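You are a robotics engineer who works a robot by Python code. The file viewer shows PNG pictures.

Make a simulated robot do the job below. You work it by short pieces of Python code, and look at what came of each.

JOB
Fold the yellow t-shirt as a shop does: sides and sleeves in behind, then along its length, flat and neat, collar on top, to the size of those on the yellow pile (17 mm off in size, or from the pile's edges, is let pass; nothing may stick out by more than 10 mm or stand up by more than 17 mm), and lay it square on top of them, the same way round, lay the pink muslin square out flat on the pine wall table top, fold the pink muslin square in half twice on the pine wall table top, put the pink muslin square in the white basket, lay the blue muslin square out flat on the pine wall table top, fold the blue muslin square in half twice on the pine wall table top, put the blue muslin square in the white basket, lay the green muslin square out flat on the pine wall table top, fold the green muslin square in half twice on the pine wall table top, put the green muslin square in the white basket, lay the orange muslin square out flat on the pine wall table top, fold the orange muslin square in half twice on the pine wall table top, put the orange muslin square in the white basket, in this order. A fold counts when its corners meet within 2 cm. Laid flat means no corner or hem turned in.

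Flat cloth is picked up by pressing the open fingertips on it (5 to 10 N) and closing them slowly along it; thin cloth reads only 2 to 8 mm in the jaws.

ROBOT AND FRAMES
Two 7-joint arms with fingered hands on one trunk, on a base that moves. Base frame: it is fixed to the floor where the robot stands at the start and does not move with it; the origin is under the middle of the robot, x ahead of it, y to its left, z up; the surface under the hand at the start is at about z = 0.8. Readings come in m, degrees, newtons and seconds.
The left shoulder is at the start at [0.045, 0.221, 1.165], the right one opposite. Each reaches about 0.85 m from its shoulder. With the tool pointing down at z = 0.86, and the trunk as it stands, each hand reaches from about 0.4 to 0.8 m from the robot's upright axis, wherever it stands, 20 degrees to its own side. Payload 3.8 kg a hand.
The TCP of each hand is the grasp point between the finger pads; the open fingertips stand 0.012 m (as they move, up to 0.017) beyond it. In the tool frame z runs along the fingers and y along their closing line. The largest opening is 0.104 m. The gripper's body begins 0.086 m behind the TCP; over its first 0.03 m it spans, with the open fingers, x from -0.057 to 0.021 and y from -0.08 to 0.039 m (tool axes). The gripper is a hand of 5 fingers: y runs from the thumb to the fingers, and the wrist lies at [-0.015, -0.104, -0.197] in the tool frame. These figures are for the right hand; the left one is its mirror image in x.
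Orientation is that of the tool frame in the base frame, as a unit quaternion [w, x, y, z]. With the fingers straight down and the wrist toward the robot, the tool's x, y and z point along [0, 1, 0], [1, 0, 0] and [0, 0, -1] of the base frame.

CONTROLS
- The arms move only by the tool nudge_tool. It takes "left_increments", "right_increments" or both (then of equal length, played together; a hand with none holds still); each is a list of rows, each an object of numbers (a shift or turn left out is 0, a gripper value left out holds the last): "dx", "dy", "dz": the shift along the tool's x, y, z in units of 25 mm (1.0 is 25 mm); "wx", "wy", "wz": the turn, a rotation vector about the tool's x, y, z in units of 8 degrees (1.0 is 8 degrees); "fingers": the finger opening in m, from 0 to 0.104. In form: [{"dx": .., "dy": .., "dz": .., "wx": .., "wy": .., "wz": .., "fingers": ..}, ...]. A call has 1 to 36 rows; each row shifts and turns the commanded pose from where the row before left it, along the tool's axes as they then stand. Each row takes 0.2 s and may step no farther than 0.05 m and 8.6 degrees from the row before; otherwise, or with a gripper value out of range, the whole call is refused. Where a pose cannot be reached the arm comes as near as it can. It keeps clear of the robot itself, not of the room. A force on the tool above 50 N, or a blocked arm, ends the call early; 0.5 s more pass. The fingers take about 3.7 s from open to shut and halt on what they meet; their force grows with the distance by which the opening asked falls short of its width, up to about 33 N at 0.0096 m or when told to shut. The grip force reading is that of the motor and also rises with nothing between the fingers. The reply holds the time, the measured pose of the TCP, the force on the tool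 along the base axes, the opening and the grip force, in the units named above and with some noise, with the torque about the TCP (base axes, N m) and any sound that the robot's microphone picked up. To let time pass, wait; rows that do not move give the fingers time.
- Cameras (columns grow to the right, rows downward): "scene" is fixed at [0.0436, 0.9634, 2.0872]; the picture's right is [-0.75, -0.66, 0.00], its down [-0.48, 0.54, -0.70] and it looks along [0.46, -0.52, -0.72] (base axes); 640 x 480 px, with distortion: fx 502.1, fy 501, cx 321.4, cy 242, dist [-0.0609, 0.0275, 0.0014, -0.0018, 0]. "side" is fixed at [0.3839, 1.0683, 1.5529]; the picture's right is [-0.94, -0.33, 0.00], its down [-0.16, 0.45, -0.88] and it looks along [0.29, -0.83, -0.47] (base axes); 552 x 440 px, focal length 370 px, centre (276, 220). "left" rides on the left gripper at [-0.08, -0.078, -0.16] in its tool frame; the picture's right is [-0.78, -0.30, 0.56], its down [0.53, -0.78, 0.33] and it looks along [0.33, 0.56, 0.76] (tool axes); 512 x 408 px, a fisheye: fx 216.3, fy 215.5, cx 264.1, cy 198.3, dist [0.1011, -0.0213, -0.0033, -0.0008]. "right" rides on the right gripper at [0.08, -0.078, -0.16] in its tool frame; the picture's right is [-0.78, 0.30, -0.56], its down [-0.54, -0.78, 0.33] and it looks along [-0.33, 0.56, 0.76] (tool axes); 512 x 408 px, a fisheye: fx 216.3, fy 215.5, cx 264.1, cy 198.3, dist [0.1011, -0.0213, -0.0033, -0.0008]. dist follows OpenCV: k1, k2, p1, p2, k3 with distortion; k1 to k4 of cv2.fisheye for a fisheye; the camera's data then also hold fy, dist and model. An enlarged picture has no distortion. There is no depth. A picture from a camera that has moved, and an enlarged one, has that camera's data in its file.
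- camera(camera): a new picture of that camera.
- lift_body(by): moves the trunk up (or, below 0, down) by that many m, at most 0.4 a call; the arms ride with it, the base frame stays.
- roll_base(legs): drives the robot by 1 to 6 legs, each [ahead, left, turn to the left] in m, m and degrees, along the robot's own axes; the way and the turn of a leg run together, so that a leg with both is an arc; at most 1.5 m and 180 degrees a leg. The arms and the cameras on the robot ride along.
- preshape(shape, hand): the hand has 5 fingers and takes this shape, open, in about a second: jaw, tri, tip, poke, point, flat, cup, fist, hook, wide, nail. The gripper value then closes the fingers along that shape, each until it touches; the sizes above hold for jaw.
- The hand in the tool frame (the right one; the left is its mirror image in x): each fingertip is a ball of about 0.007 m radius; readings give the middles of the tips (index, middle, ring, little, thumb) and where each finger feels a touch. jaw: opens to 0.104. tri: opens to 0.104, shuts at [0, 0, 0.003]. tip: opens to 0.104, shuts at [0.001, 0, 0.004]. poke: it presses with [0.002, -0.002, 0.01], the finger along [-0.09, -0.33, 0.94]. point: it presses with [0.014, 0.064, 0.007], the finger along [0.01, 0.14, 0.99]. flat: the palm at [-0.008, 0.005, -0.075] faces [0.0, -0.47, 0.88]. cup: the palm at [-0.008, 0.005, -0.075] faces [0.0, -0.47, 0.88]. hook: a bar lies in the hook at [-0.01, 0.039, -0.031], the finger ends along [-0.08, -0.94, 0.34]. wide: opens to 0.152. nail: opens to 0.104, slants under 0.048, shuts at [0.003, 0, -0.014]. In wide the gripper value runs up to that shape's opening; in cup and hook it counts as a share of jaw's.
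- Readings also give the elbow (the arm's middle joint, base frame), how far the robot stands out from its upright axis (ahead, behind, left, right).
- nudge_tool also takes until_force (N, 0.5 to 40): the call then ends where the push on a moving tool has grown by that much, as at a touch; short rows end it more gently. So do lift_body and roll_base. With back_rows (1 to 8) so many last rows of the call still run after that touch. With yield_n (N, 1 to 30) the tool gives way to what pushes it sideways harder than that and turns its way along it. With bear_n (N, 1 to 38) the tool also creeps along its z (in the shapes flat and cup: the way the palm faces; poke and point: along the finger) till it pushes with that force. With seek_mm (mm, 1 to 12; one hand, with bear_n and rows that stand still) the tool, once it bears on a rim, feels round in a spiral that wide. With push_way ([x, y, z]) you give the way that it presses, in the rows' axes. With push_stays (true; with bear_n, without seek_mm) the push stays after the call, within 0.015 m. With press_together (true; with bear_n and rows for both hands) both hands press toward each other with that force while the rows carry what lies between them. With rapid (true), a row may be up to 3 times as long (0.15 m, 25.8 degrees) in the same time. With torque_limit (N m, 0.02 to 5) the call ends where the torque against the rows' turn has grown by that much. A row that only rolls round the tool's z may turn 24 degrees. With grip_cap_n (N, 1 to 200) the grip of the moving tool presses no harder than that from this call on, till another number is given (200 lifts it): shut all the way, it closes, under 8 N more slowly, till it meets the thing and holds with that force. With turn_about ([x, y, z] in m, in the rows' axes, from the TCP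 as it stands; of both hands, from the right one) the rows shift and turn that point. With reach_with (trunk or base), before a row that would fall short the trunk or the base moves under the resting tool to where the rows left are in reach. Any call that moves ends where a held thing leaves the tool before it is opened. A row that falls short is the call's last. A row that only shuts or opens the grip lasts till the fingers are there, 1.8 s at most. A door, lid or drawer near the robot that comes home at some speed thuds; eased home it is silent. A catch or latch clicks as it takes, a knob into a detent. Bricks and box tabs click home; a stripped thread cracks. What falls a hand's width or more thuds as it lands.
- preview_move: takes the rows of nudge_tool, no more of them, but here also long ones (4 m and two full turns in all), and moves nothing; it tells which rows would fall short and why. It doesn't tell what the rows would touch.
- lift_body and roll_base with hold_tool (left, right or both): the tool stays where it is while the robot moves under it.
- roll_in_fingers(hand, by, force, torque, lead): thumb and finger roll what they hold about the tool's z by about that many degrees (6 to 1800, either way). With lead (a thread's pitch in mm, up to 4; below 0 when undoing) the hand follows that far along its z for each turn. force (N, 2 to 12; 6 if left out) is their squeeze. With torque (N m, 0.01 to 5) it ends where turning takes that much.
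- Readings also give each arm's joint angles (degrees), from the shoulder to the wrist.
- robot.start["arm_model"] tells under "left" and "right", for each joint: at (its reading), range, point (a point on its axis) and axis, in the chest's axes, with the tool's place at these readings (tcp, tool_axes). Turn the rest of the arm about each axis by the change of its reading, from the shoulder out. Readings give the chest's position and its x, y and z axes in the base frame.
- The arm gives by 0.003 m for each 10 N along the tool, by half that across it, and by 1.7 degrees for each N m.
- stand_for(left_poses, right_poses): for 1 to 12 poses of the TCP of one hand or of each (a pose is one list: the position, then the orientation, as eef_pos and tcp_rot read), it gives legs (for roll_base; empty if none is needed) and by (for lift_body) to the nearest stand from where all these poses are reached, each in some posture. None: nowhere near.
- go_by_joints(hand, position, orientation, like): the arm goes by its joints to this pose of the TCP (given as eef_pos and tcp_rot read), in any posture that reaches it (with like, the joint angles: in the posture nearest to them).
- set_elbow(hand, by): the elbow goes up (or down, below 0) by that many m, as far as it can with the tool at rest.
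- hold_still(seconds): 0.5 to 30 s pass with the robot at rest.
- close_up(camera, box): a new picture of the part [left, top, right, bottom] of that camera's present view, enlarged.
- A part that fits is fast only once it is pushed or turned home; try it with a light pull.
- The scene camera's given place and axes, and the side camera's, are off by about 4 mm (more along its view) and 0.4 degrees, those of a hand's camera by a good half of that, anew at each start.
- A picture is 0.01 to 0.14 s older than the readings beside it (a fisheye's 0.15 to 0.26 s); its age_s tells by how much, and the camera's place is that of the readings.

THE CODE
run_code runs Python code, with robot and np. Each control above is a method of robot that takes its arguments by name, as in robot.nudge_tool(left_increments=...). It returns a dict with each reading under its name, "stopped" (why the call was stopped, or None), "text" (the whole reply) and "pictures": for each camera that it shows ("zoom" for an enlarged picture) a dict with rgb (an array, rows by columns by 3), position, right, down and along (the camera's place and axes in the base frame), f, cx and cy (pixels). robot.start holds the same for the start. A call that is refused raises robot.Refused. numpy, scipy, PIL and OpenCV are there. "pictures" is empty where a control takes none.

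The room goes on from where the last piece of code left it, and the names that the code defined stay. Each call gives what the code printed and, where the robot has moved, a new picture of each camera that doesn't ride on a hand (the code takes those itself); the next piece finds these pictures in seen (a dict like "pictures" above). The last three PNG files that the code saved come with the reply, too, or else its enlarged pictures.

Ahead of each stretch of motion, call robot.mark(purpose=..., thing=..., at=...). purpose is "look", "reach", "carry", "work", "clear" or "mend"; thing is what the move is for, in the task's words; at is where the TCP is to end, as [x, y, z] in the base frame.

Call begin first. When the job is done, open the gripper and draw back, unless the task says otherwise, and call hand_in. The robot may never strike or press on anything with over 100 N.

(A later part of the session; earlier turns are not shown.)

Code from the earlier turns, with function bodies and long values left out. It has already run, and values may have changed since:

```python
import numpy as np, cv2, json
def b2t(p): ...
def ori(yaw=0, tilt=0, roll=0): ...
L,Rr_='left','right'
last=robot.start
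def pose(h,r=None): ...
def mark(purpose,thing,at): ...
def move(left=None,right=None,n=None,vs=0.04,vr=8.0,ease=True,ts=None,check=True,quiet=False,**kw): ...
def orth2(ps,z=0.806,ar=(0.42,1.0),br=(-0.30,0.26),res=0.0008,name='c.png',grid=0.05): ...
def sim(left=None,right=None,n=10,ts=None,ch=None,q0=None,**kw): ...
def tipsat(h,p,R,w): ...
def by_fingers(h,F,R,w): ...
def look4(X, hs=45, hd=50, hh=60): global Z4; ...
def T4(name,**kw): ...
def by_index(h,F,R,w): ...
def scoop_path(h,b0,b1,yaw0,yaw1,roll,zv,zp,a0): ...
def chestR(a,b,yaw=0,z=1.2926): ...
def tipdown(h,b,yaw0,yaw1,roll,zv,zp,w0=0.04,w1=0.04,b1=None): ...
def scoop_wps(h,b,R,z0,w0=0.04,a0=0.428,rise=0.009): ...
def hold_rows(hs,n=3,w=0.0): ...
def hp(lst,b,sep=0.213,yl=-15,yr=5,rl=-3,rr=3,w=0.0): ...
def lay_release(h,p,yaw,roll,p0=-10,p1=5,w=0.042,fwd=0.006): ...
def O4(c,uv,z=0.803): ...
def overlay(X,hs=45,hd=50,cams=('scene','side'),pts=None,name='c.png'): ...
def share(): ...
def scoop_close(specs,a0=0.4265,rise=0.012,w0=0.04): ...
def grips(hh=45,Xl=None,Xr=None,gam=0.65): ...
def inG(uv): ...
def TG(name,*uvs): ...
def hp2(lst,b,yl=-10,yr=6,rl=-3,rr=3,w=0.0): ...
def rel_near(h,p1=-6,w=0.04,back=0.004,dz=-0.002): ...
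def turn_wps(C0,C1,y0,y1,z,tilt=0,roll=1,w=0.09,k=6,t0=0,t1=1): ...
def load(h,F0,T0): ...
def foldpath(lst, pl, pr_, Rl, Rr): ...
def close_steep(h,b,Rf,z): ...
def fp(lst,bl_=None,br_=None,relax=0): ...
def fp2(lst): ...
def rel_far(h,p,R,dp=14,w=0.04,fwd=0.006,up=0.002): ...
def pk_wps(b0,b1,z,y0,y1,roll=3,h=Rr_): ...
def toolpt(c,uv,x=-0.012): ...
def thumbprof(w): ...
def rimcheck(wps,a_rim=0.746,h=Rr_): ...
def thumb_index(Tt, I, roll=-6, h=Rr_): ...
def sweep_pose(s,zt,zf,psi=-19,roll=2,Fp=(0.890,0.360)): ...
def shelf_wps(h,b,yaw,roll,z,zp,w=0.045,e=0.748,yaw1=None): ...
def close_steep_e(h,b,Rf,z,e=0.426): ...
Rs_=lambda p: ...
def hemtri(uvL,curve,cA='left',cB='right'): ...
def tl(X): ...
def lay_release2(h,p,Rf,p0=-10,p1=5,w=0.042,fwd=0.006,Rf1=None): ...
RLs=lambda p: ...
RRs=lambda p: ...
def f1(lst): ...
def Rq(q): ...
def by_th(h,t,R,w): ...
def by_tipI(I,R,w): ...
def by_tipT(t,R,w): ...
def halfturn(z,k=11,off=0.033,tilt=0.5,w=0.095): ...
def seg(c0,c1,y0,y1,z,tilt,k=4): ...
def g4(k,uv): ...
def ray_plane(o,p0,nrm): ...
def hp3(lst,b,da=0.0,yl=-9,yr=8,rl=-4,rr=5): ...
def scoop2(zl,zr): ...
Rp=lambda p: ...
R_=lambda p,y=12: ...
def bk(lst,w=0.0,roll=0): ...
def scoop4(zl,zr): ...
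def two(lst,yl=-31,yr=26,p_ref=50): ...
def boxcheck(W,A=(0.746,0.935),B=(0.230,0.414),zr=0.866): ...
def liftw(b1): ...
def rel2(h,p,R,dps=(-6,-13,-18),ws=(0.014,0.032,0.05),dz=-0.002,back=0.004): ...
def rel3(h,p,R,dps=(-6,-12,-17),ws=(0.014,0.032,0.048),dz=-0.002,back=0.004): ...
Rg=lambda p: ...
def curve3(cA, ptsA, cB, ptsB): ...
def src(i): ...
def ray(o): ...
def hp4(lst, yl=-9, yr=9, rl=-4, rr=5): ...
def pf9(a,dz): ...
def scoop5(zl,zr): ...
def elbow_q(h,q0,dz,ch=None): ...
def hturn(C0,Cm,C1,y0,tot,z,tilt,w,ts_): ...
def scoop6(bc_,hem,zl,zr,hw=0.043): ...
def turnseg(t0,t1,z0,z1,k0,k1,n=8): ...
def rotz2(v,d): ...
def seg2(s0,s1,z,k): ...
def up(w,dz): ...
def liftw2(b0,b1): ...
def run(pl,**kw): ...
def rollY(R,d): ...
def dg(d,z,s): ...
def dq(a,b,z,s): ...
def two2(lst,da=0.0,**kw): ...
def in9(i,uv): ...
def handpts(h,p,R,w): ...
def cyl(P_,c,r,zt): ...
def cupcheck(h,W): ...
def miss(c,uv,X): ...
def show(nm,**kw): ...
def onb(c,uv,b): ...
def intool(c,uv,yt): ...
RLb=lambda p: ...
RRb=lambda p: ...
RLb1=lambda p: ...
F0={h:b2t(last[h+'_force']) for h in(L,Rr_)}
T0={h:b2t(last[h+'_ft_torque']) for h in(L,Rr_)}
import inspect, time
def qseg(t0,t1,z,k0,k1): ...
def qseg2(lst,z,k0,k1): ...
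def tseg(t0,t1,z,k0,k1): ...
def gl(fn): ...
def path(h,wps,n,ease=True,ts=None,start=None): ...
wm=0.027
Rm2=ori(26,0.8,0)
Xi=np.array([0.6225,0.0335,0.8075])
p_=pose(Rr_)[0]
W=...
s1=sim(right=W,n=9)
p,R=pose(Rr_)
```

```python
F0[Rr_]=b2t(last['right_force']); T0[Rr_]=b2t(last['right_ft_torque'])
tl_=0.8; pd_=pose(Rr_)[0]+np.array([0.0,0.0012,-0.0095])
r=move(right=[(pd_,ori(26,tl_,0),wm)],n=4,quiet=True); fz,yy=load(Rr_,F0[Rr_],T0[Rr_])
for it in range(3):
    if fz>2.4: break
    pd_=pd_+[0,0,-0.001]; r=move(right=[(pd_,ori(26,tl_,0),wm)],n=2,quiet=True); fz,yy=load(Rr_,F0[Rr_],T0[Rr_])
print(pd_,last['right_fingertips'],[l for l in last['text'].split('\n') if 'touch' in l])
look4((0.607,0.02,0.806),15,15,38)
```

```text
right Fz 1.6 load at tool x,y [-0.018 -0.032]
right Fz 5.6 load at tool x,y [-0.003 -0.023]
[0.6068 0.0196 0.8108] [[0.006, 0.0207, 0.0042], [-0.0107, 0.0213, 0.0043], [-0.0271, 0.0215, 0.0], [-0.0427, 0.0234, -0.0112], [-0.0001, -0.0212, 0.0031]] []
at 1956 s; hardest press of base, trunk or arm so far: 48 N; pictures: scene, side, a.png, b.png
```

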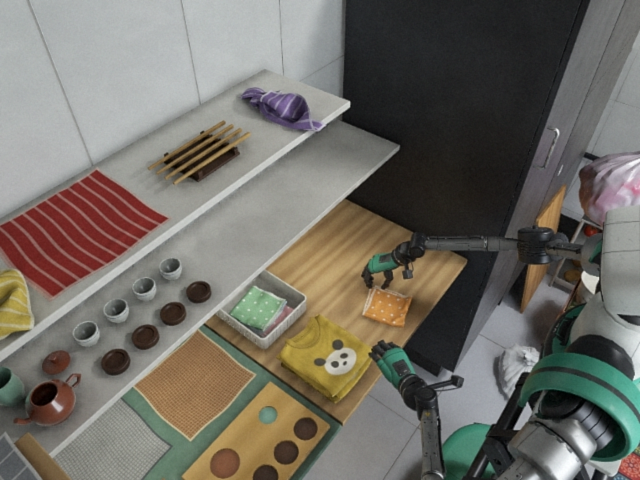

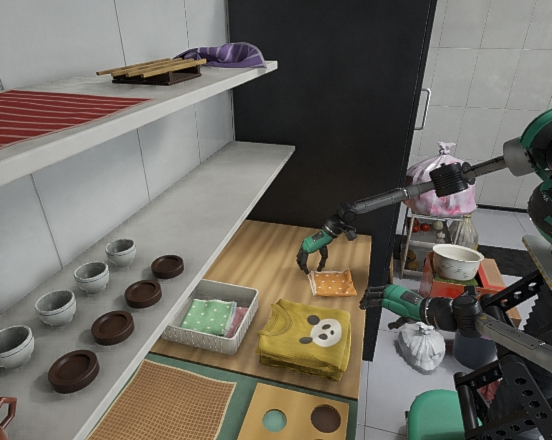

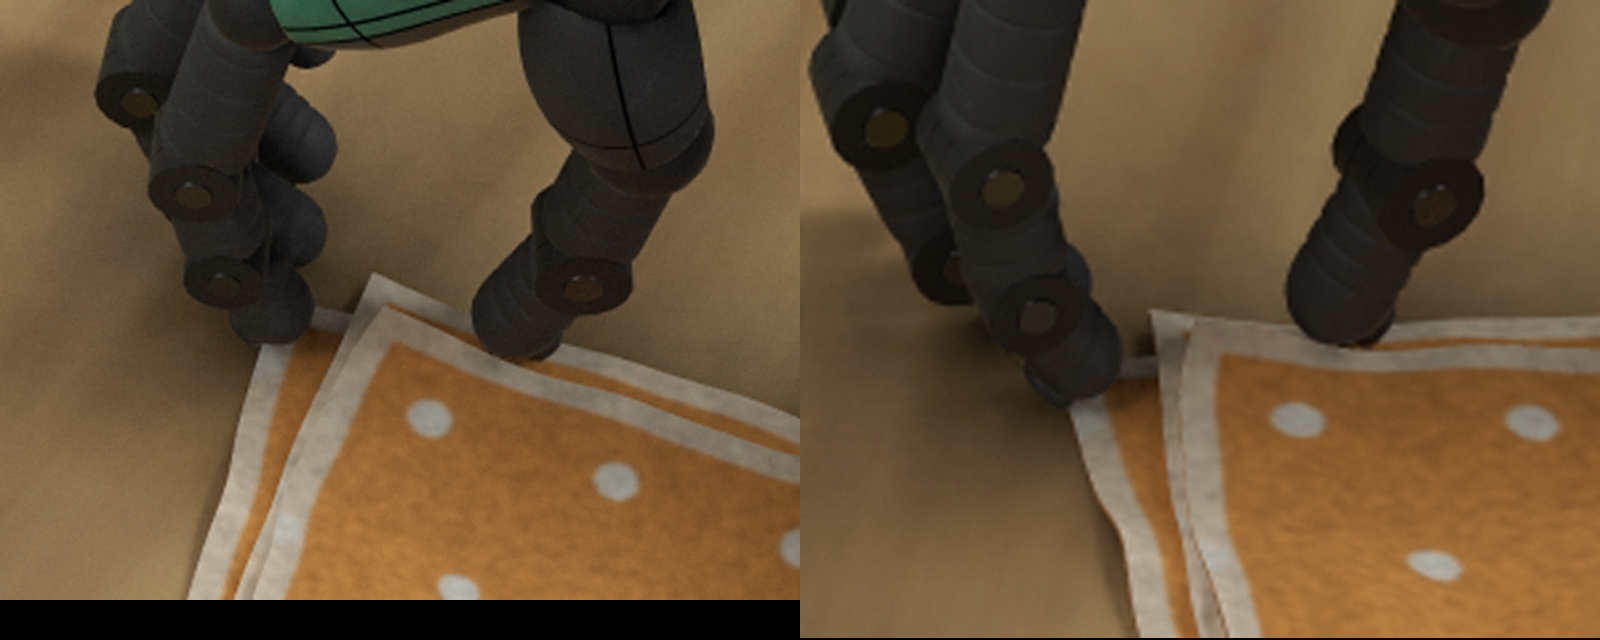

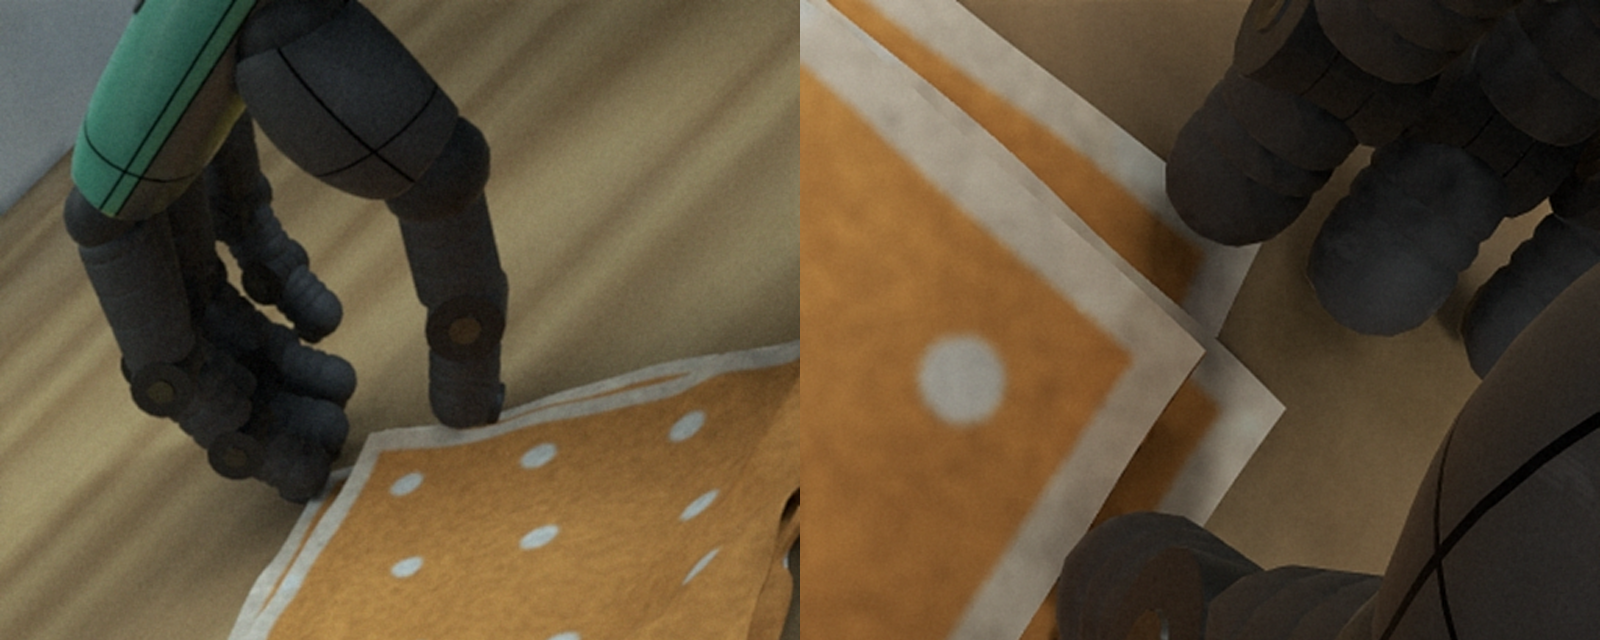

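```python
for it in range(3):
    tl_+=np.clip(yy*65,-1.6,1.0); pd_=pd_+[0,0,np.clip((fz-4.5)*0.0003,-0.0005,0.0005)]
    r=move(right=[(pd_,ori(26,tl_,0),wm)],n=2,quiet=True); fz,yy=load(Rr_,F0[Rr_],T0[Rr_]); print(round(tl_,2),pd_.round(4))
    if abs(yy)<0.011: break
ok_=abs(yy)<0.013 and 2.5<fz<8
if ok_:
    Rm2=ori(26,tl_,0); Xi=pd_+Rm2@np.array([0.006,0.007+wm/2,0.004]); w2=0.0145
    W=[by_index(Rr_,Xi,Rm2,w2),by_index(Rr_,Xi+[0.0005,0,0],Rm2,w2),by_index(Rr_,Xi+[0.0005,0,0.016],Rm2,w2)]
    r=move(right=W,n=9,ease=False,ts=[4/9,6/9,1])
    time.sleep(0.5)
look4((0.607,0.02,0.806),15,15,38)
```

```text
right Fz 2.3 load at tool x,y [-0.004 -0.002]
-0.67 [0.6068 0.0196 0.8111]
at 1957 s; hardest press of base, trunk or arm so far: 48 N; pictures: scene, side, a.png, b.png
```

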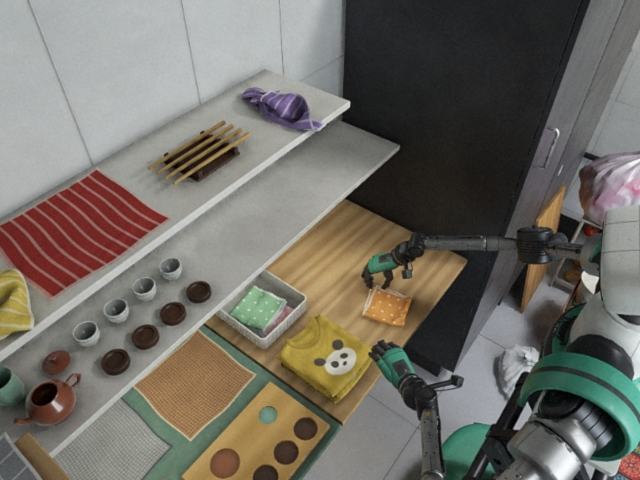

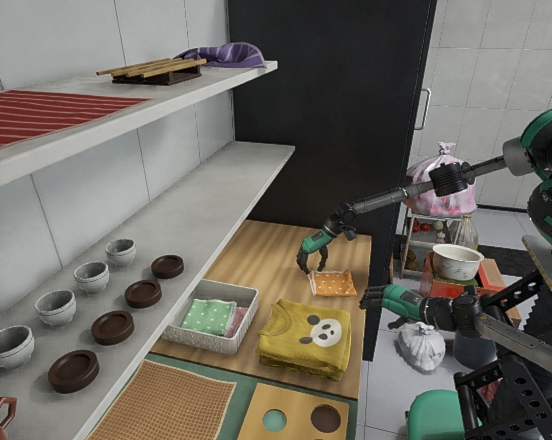

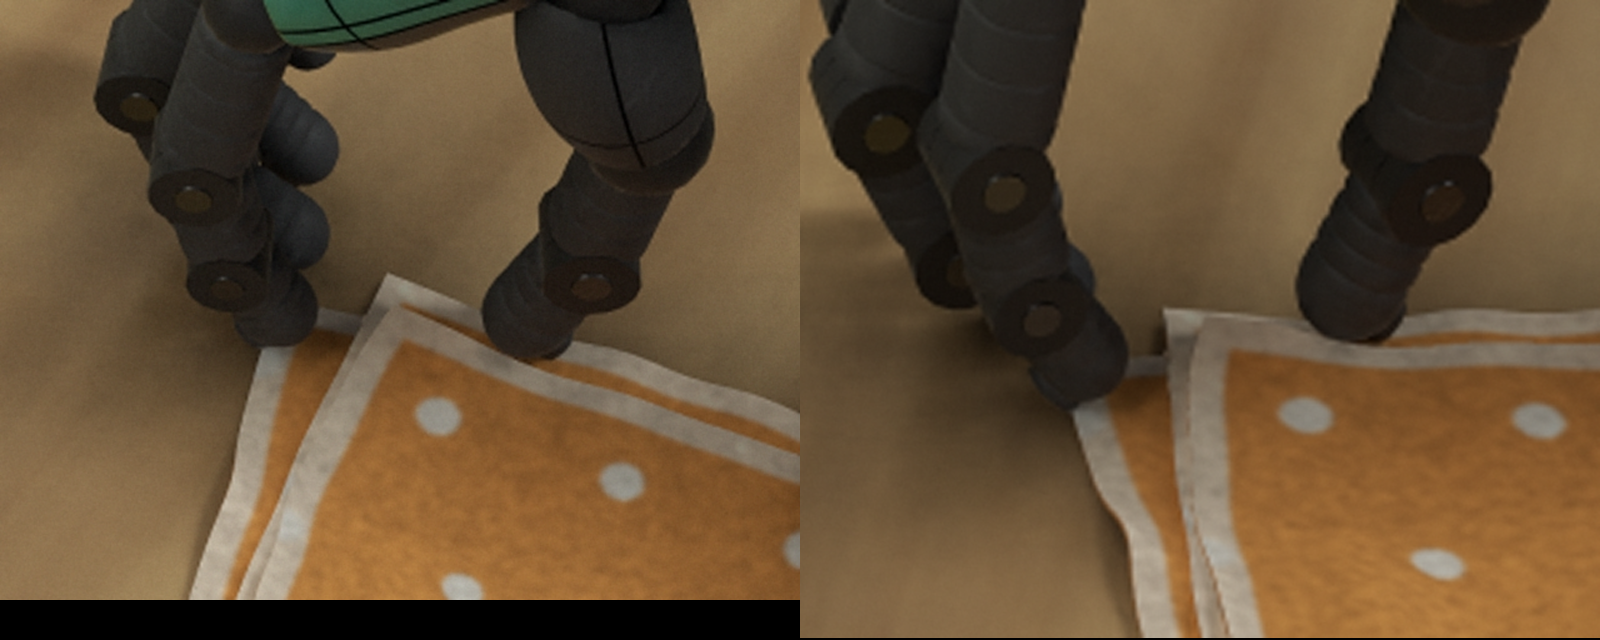

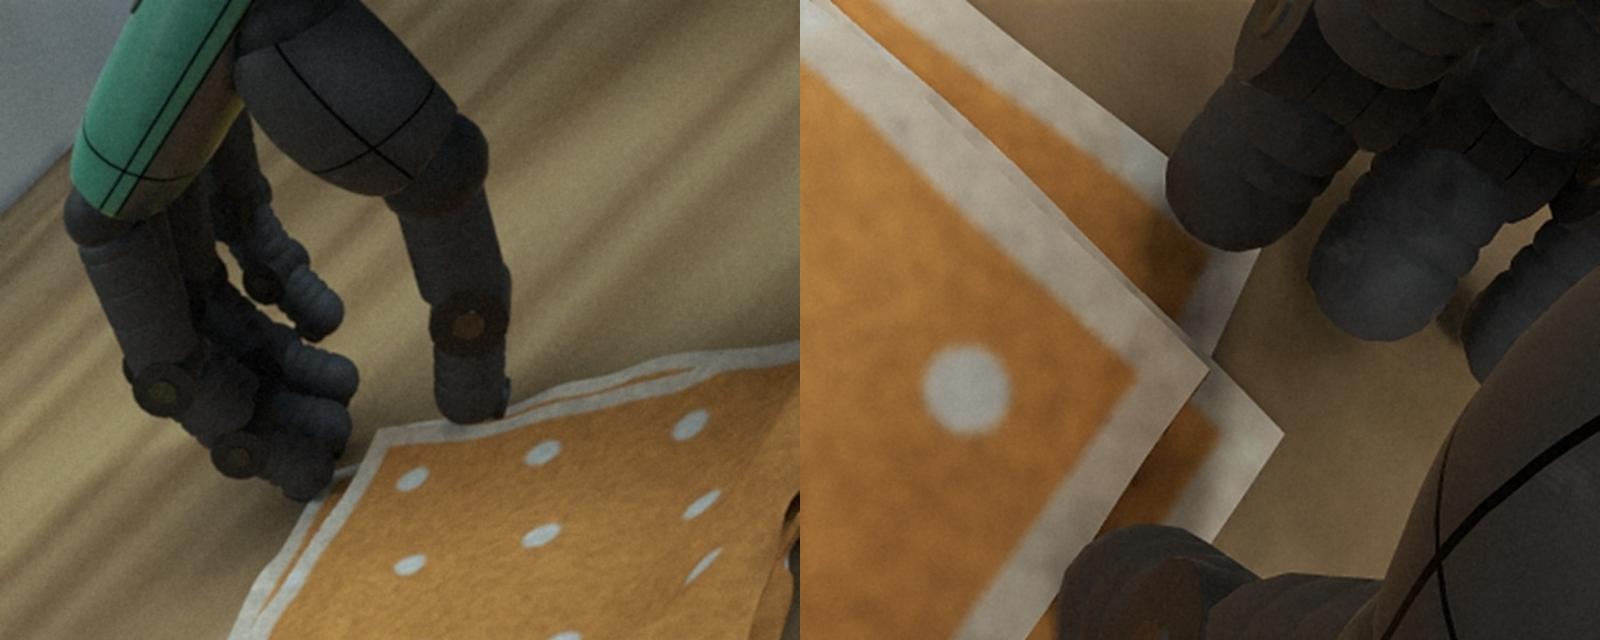

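```python
Rm2=ori(26,tl_,0); Xi=pd_+np.array([0,0,-0.0003])+Rm2@np.array([0.006,0.007+wm/2,0.004]); w2=0.0135
W=[by_index(Rr_,Xi,Rm2,w2),by_index(Rr_,Xi+[0.0005,0,0],Rm2,w2),by_index(Rr_,Xi+[0.0005,0,0.016],Rm2,w2)]
r=move(right=W,n=9,ease=False,ts=[4/9,6/9,1])
time.sleep(0.5)
look4((0.607,0.02,0.806),15,15,38)
```

```text
STOPPED stopped in row 9 (right hand): the held thing left the tool; the commanded pose is now the measured one
t 1959.2 base [-0.022  0.177] -0.45 chest z 1.279
  left [0.3945 0.2986 0.9154] ytr [-29.8  28.1  -1.9] w 0.0592 g 0.0 F [-0.2  0.3  1.1] E [0.08 0.66 1.17] sw88 [ 36  70 -77 125 -26 -28  90]
  right [0.6134 0.0226 0.8252] ytr [26.1 -0.4 -0.4] w 0.0123 g 0.0 F [ 0.9 -0.1 -0.5] E [ 0.23 -0.14  1.12] sw66 [ 55  23 -64  51  60 -39  -4]
at 1959 s; hardest press of base, trunk or arm so far: 48 N; pictures: scene, side, a.png, b.png
```

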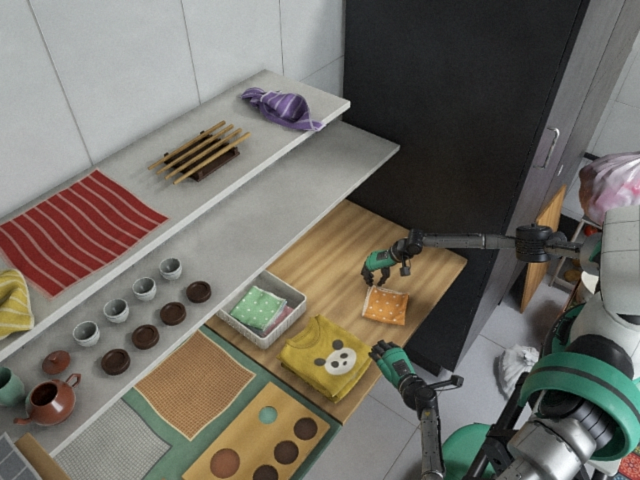

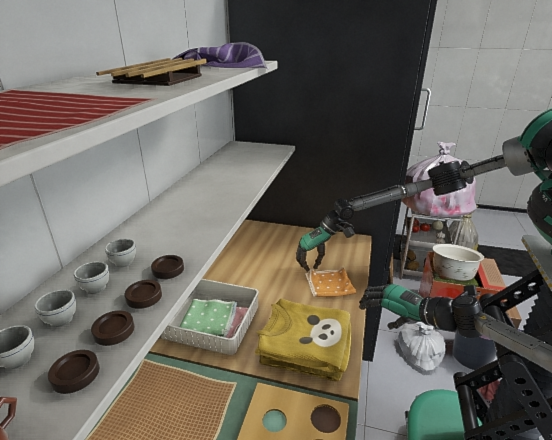

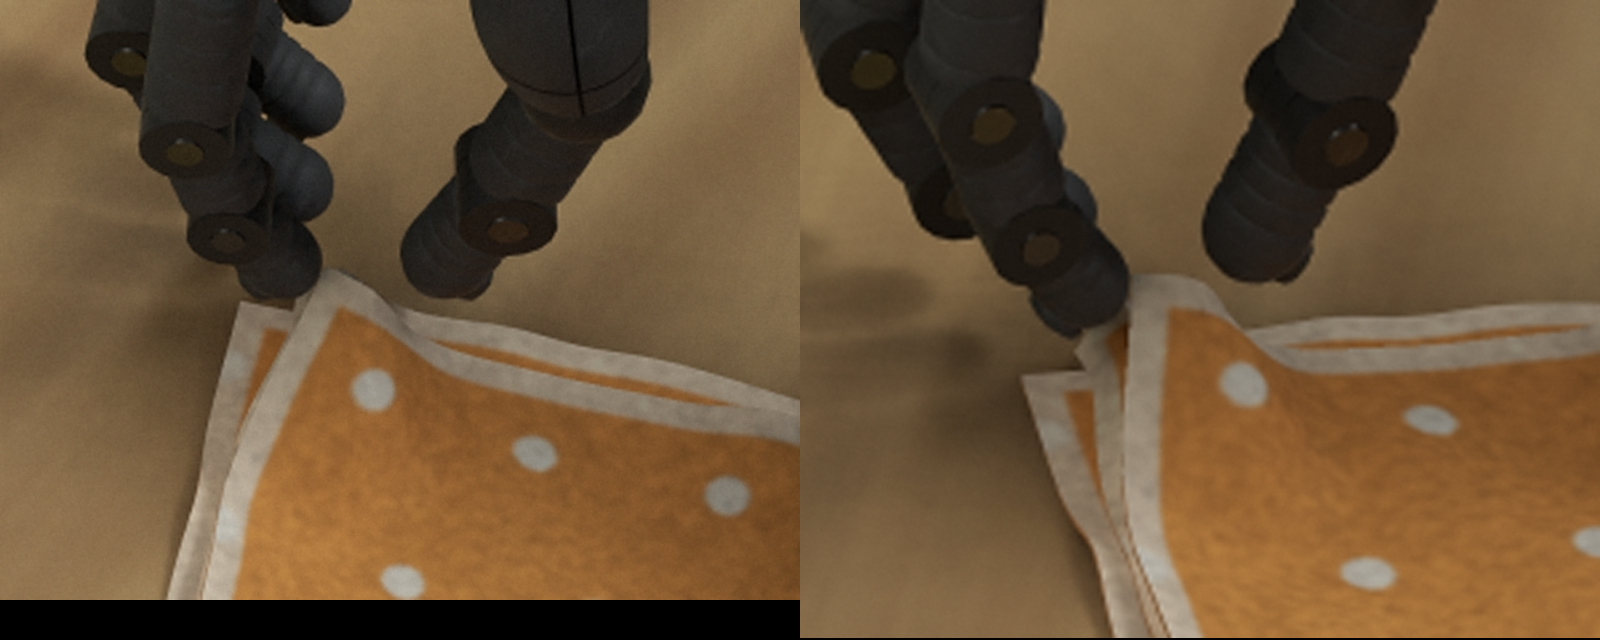

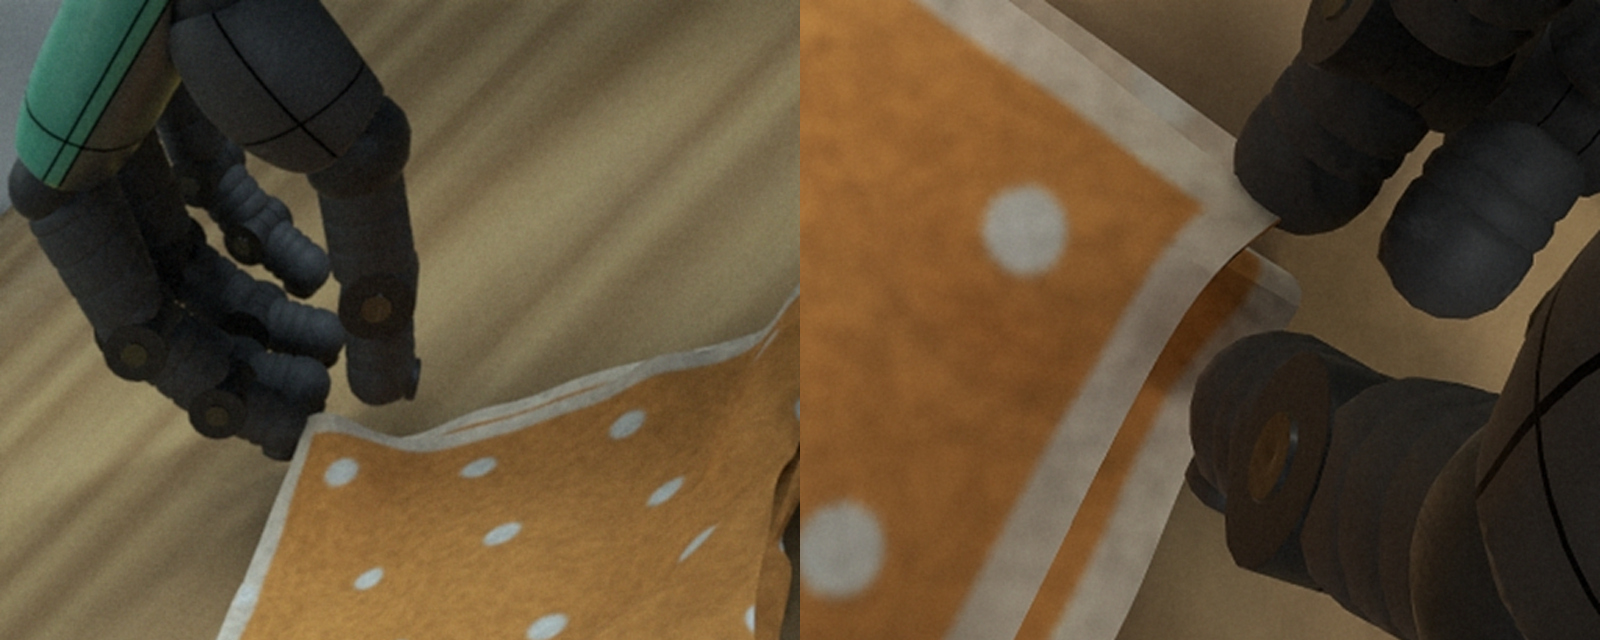

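```python
p_=pose(Rr_)[0]
W=[(p_+[0.007,-0.002,0.002],ori(26,1,0),0.016),(p_+[0.009,-0.008,0.022],ori(25,4,0.5),0.028),((0.575,-0.015,0.878),ori(20,18,2),0.052),by_fingers(Rr_,(0.515,-0.01,0.895),ori(15,36,3),0.073)]
s1=sim(right=W,n=14); print({k:v for k,v in s1[2].items() if v[0]<0.06})
mark('clear','orange muslin square',W[-1][0])
r=move(right=W,n=14,ts=[0.2,0.38,0.68,1])
time.sleep(0.4)
look4((0.545,0.065,0.81),34,34,85)
orth2([Z4['scene'],Z4['side']],0.805,(0.44,0.64),(-0.04,0.16),0.00026,grid=0.02)
```

```text
err {'right': 0} arm-arm (0.245, 'knuck', 'cam', 0) {}
   right [ -7.  36. -20. 105. -10. -13.  45.] sw46 E [-0.01 -0.21  1.03]
{('right', 'table'): (0.057, 'knuck', 0)}
t 1962.6 base [-0.022  0.177] -0.45 chest z 1.279
  left [0.3944 0.2986 0.9154] ytr [-29.8  28.1  -1.9] w 0.0592 g 0.0 F [0.  0.3 1.2] E [0.08 0.66 1.17] sw88 [ 36  70 -77 125 -26 -28  90]
  right [ 0.4784 -0.0191  0.8733] ytr [15.  35.8  3.2] w 0.0738 g 0.0 F [ 0.5 -0.3 -0.3] E [-0.01 -0.21  1.03] sw46 [ -7  36 -20 105  -8 -14  43]
at 1963 s; hardest press of base, trunk or arm so far: 48 N; pictures: scene, side, a.png, b.png, c.png
```

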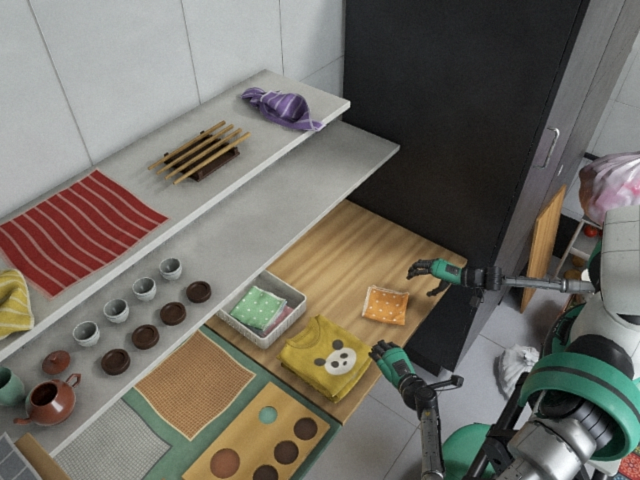

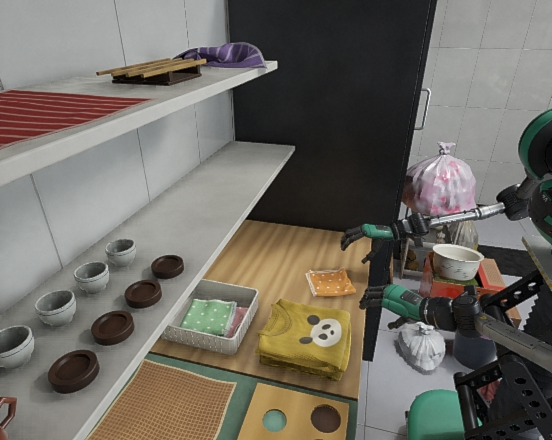

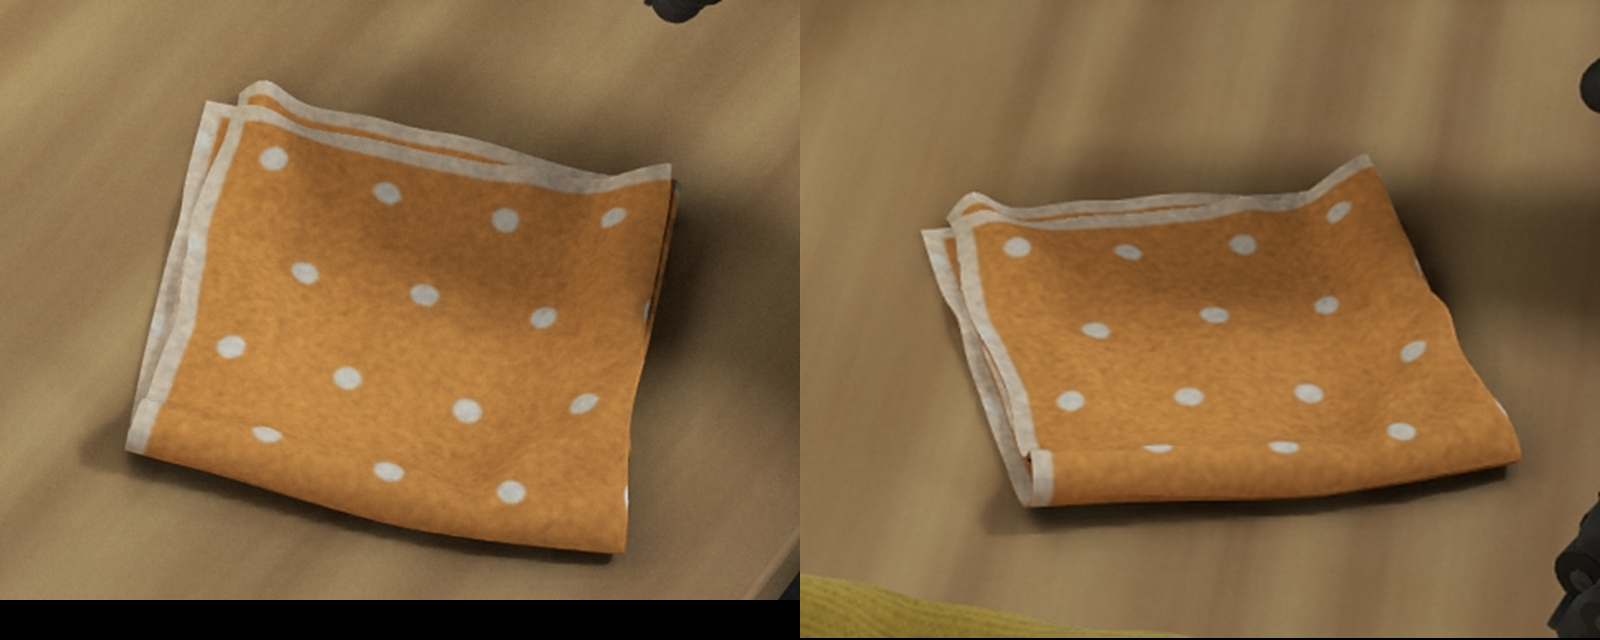

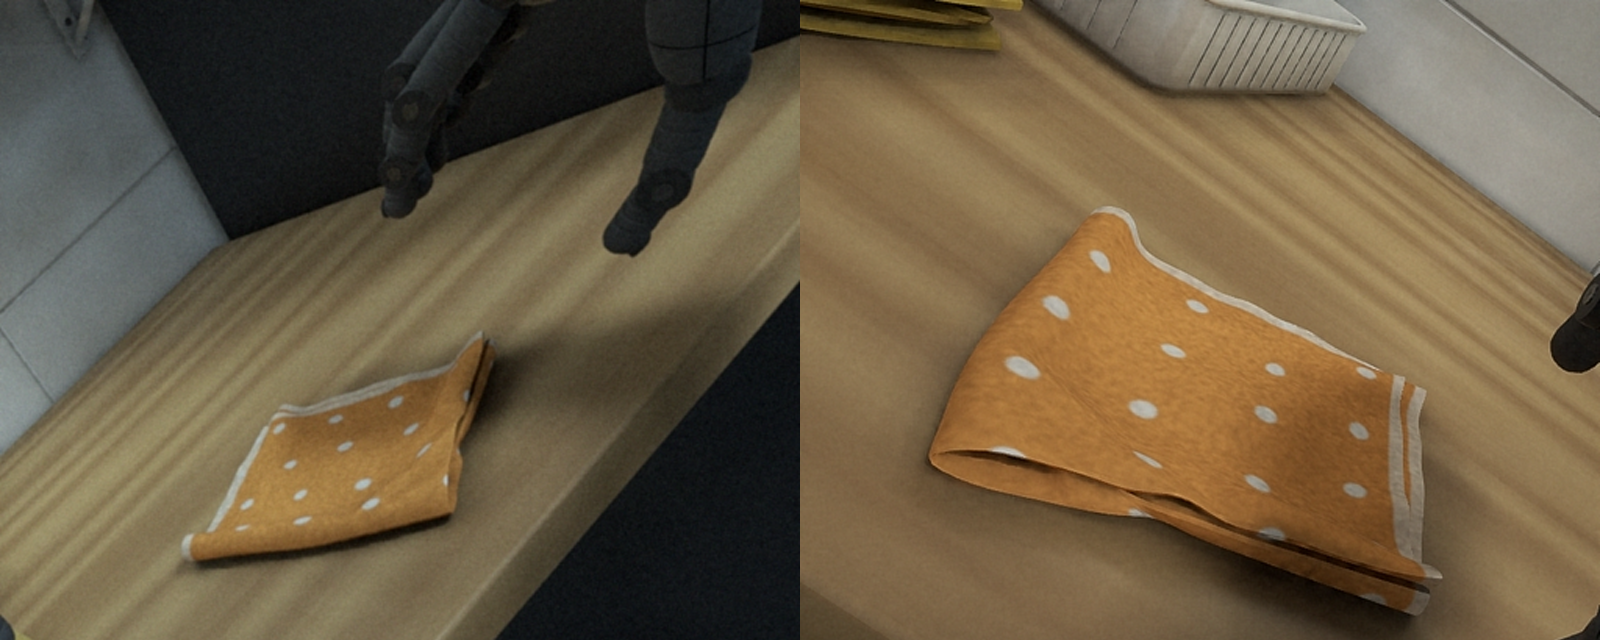

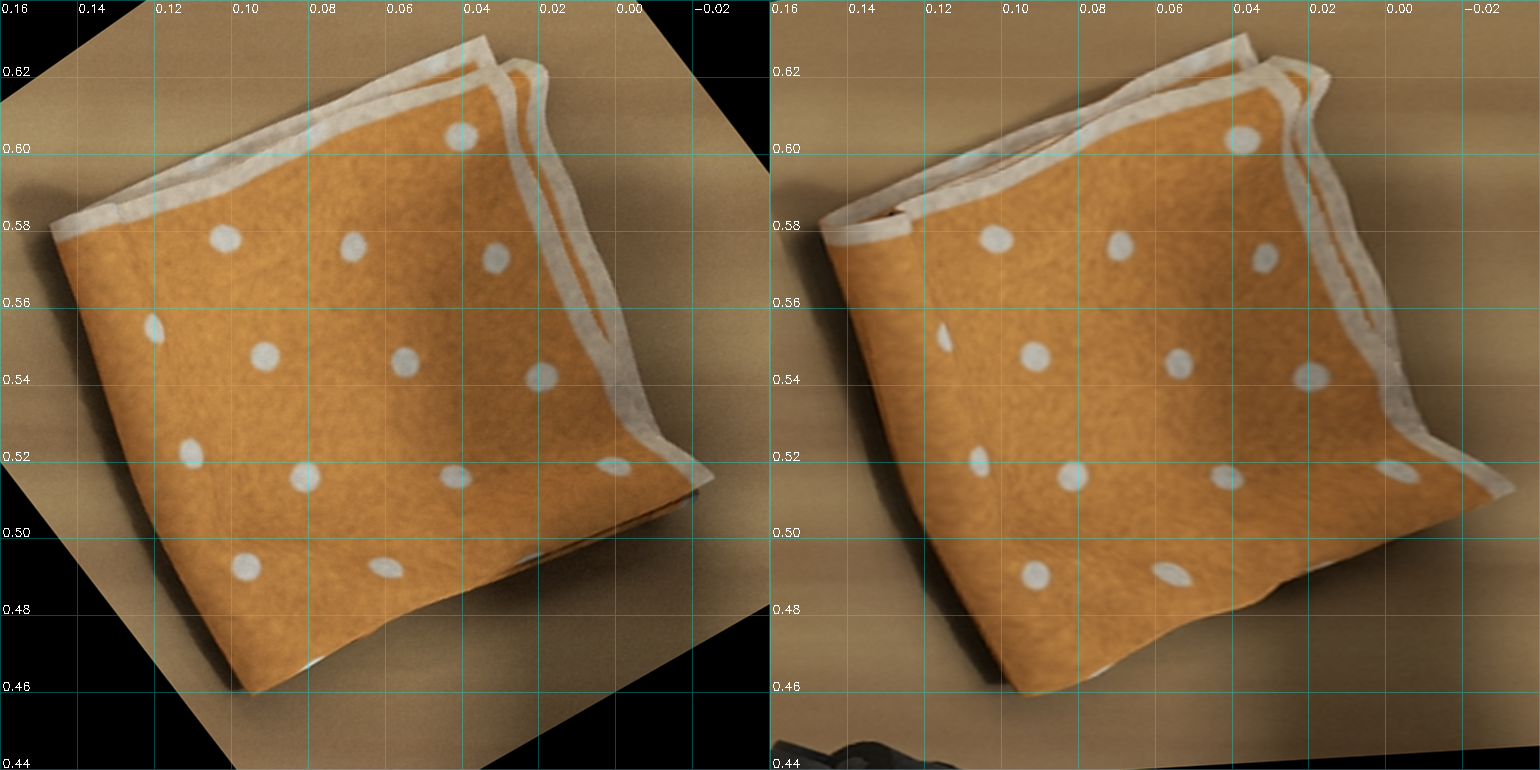

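```python
look4((0.622,0.028,0.806),11,11,26)
Ra=ori(32,-10,1); Rb=ori(10,-10,1); wd=0.062
Pa=np.array([0.533,0.030]); Pb=np.array([0.4875,0.0245]); zf=0.8075
W1=[by_fingers(Rr_,(0.535,0.015,0.865),ori(25,8,2),0.066),by_fingers(Rr_,(*Pa,0.825),Ra,wd),by_fingers(Rr_,(*Pa,zf),Ra,wd)]
W2=[by_fingers(Rr_,(*(Pa+Pb)/2,zf),ori(21,-10,1),wd),by_fingers(Rr_,(*Pb,zf),Rb,wd)]
print(tipsat(Rr_,*W1[-1]).tolist(),tipsat(Rr_,*W2[-1]).tolist())
s1=sim(right=W1+W2,n=20); print({k:v for k,v in s1[2].items() if v[0]<0.06})
```

```text
[[0.53, 0.035, 0.808], [0.539, 0.021, 0.807], [0.549, 0.007, 0.811], [0.559, -0.005, 0.825], [0.469, -0.01, 0.823]] [[0.486, 0.03, 0.808], [0.489, 0.014, 0.807], [0.494, -0.003, 0.811], [0.498, -0.018, 0.825], [0.413, 0.011, 0.823]]
err {'right': 0} arm-arm (0.191, 'palm', 'cam', 19) {}
   right [ 38.  43. -62.  96.  35. -59.  42.] sw67 E [ 0.15 -0.23  1.1 ]
{('right', 'table'): (0.037, 'knuck', 14)}
at 1963 s; hardest press of base, trunk or arm so far: 48 N; pictures: a.png, b.png
```

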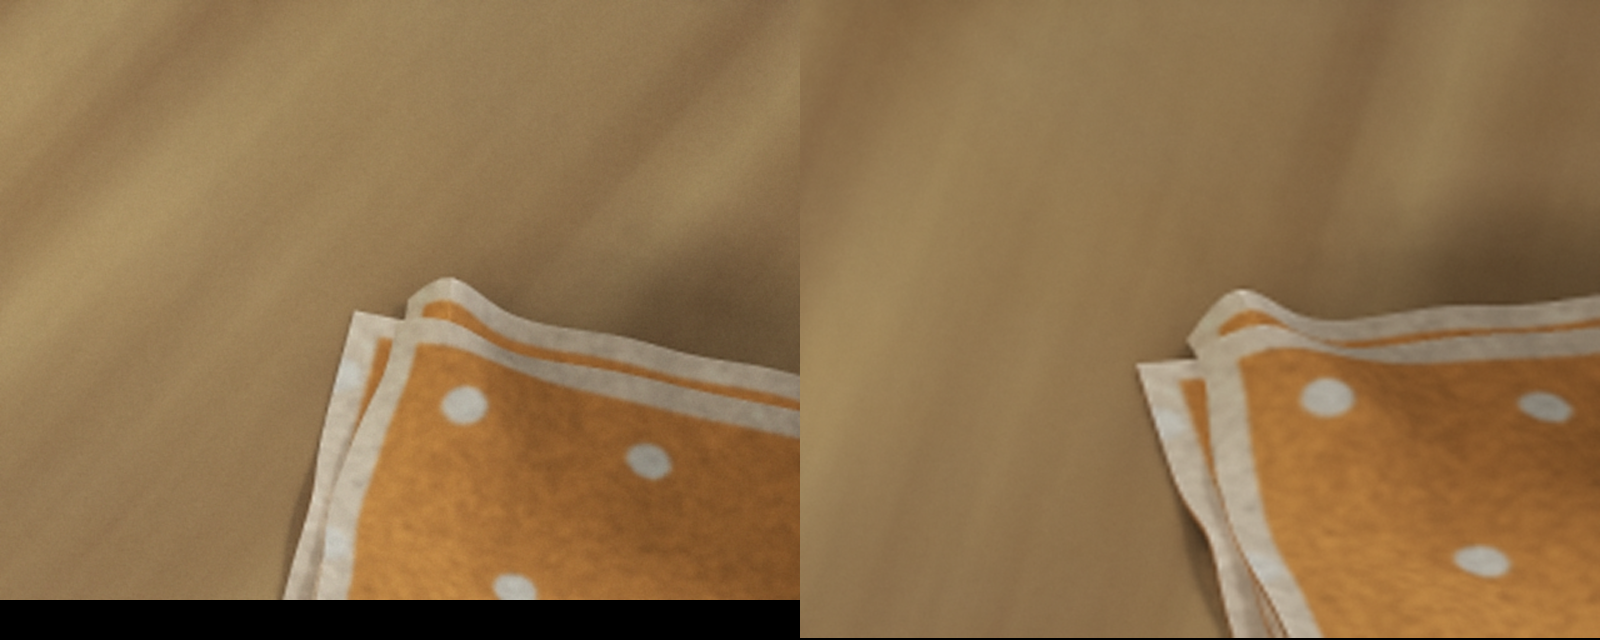

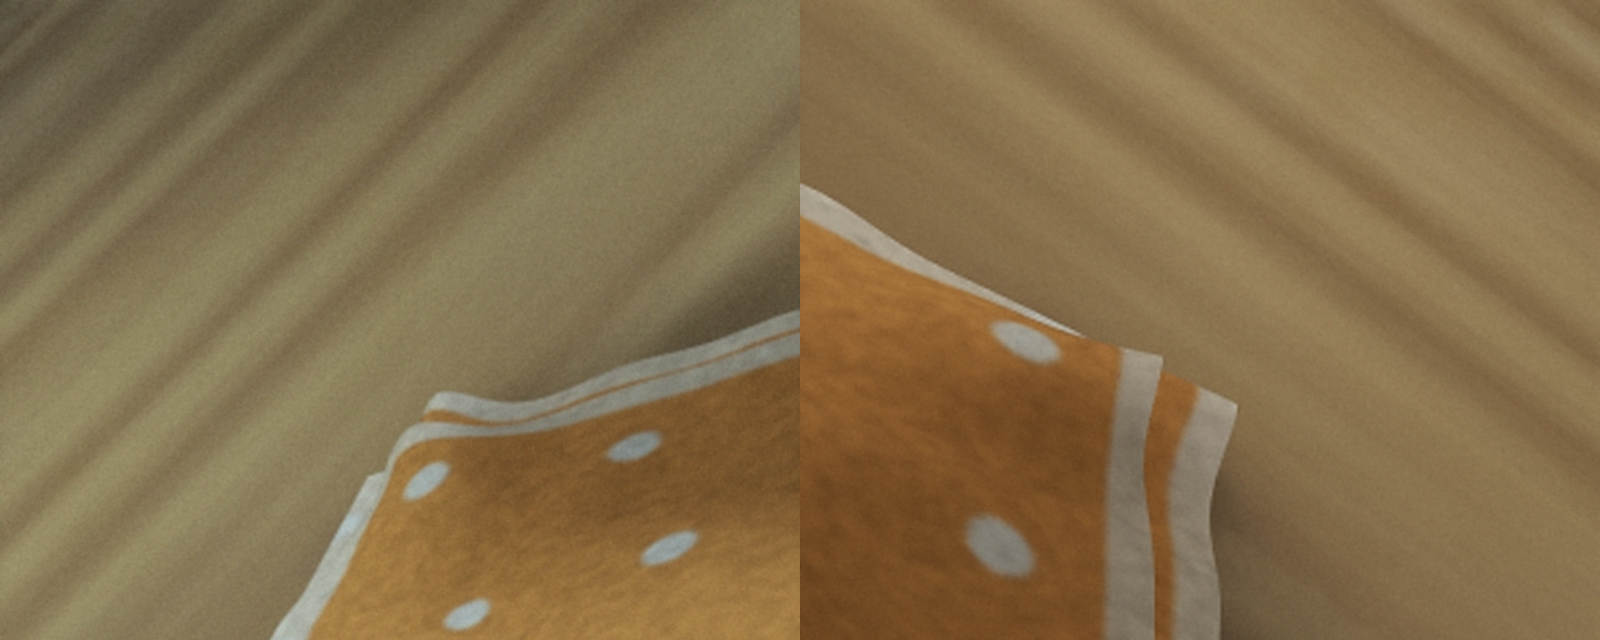

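```python
FB=T4('FB',scene=(355,311),side=(1137,364)); NT=T4('NT',scene=(408,300),side=(1188,342)); NB=T4('NB',scene=(395,321),side=(1196,359)); T4('bump',scene=(450,278),side=(1240,290),left=(440,392),right=(1238,406))
print(np.linalg.norm(FB-NT),np.linalg.norm(FB-NB))
mark('reach','orange muslin square',W1[-1][0])
r=move(right=W1[:2],n=10,quiet=True)
F0[Rr_]=b2t(last['right_force']); T0[Rr_]=b2t(last['right_ft_torque'])
zf=0.8085; r=move(right=[by_fingers(Rr_,(*Pa,zf),Ra,wd)],n=4,quiet=True); fz,yy=load(Rr_,F0[Rr_],T0[Rr_])
for it in range(3):
    if fz>1.8: break
    zf-=0.0012; r=move(right=[by_fingers(Rr_,(*Pa,zf),Ra,wd)],n=2,quiet=True); fz,yy=load(Rr_,F0[Rr_],T0[Rr_])
print(zf)
if 1.5<fz<6:
    W2=[by_fingers(Rr_,(*(Pa+Pb)/2,zf),ori(21,-10,1),wd),by_fingers(Rr_,(*Pb,zf),Rb,wd)]
    mark('work','orange muslin square',W2[-1][0])
    r=move(right=W2,n=9); load(Rr_,F0[Rr_],T0[Rr_])
look4((0.51,0.05,0.81),36,36,90)
orth2([Z4['scene'],Z4['side']],0.805,(0.42,0.62),(-0.05,0.15),0.00026,grid=0.02)
```

```text
FB [0.6321 0.0317 0.8013] [array([0.4, 0.4]), array([0.4, 0.1])]
NT [0.6262 0.0239 0.8009] [array([0.7, 1. ]), array([-0.1, -0.4])]
NB [0.6239 0.0316 0.804 ] [array([1.4, 2.1]), array([-1.1, -1.3])]
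bump [0.6182 0.0226 0.8093] [array([4.2, 8. ]), array([4.1, 5.7]), array([-15.3,  -3. ]), array([ 9.9, 11.5])]
0.009829451799977644 0.0086775692115615
right Fz 2.3 load at tool x,y [-0.015  0.042]
0.8085
t 1968.5 base [-0.022  0.177] -0.45 chest z 1.278
  left [0.3942 0.2988 0.9155] ytr [-29.8  28.2  -1.8] w 0.0592 g 0.0 F [-0.1  0.3  1.1] E [0.08 0.66 1.17] sw88 [ 36  70 -77 125 -26 -28  90]
  right [0.4522 0.0181 0.8198] ytr [10.1 -9.7  1.1] w 0.0626 g 0.1 F [1.7 0.6 4.5] E [ 0.14 -0.23  1.1 ] sw66 [ 37  42 -60  96  34 -60  41]
right Fz 4.7 load at tool x,y [-0.016  0.037]
at 1968 s; hardest press of base, trunk or arm so far: 48 N; pictures: scene, side, a.png, b.png, c.png
```

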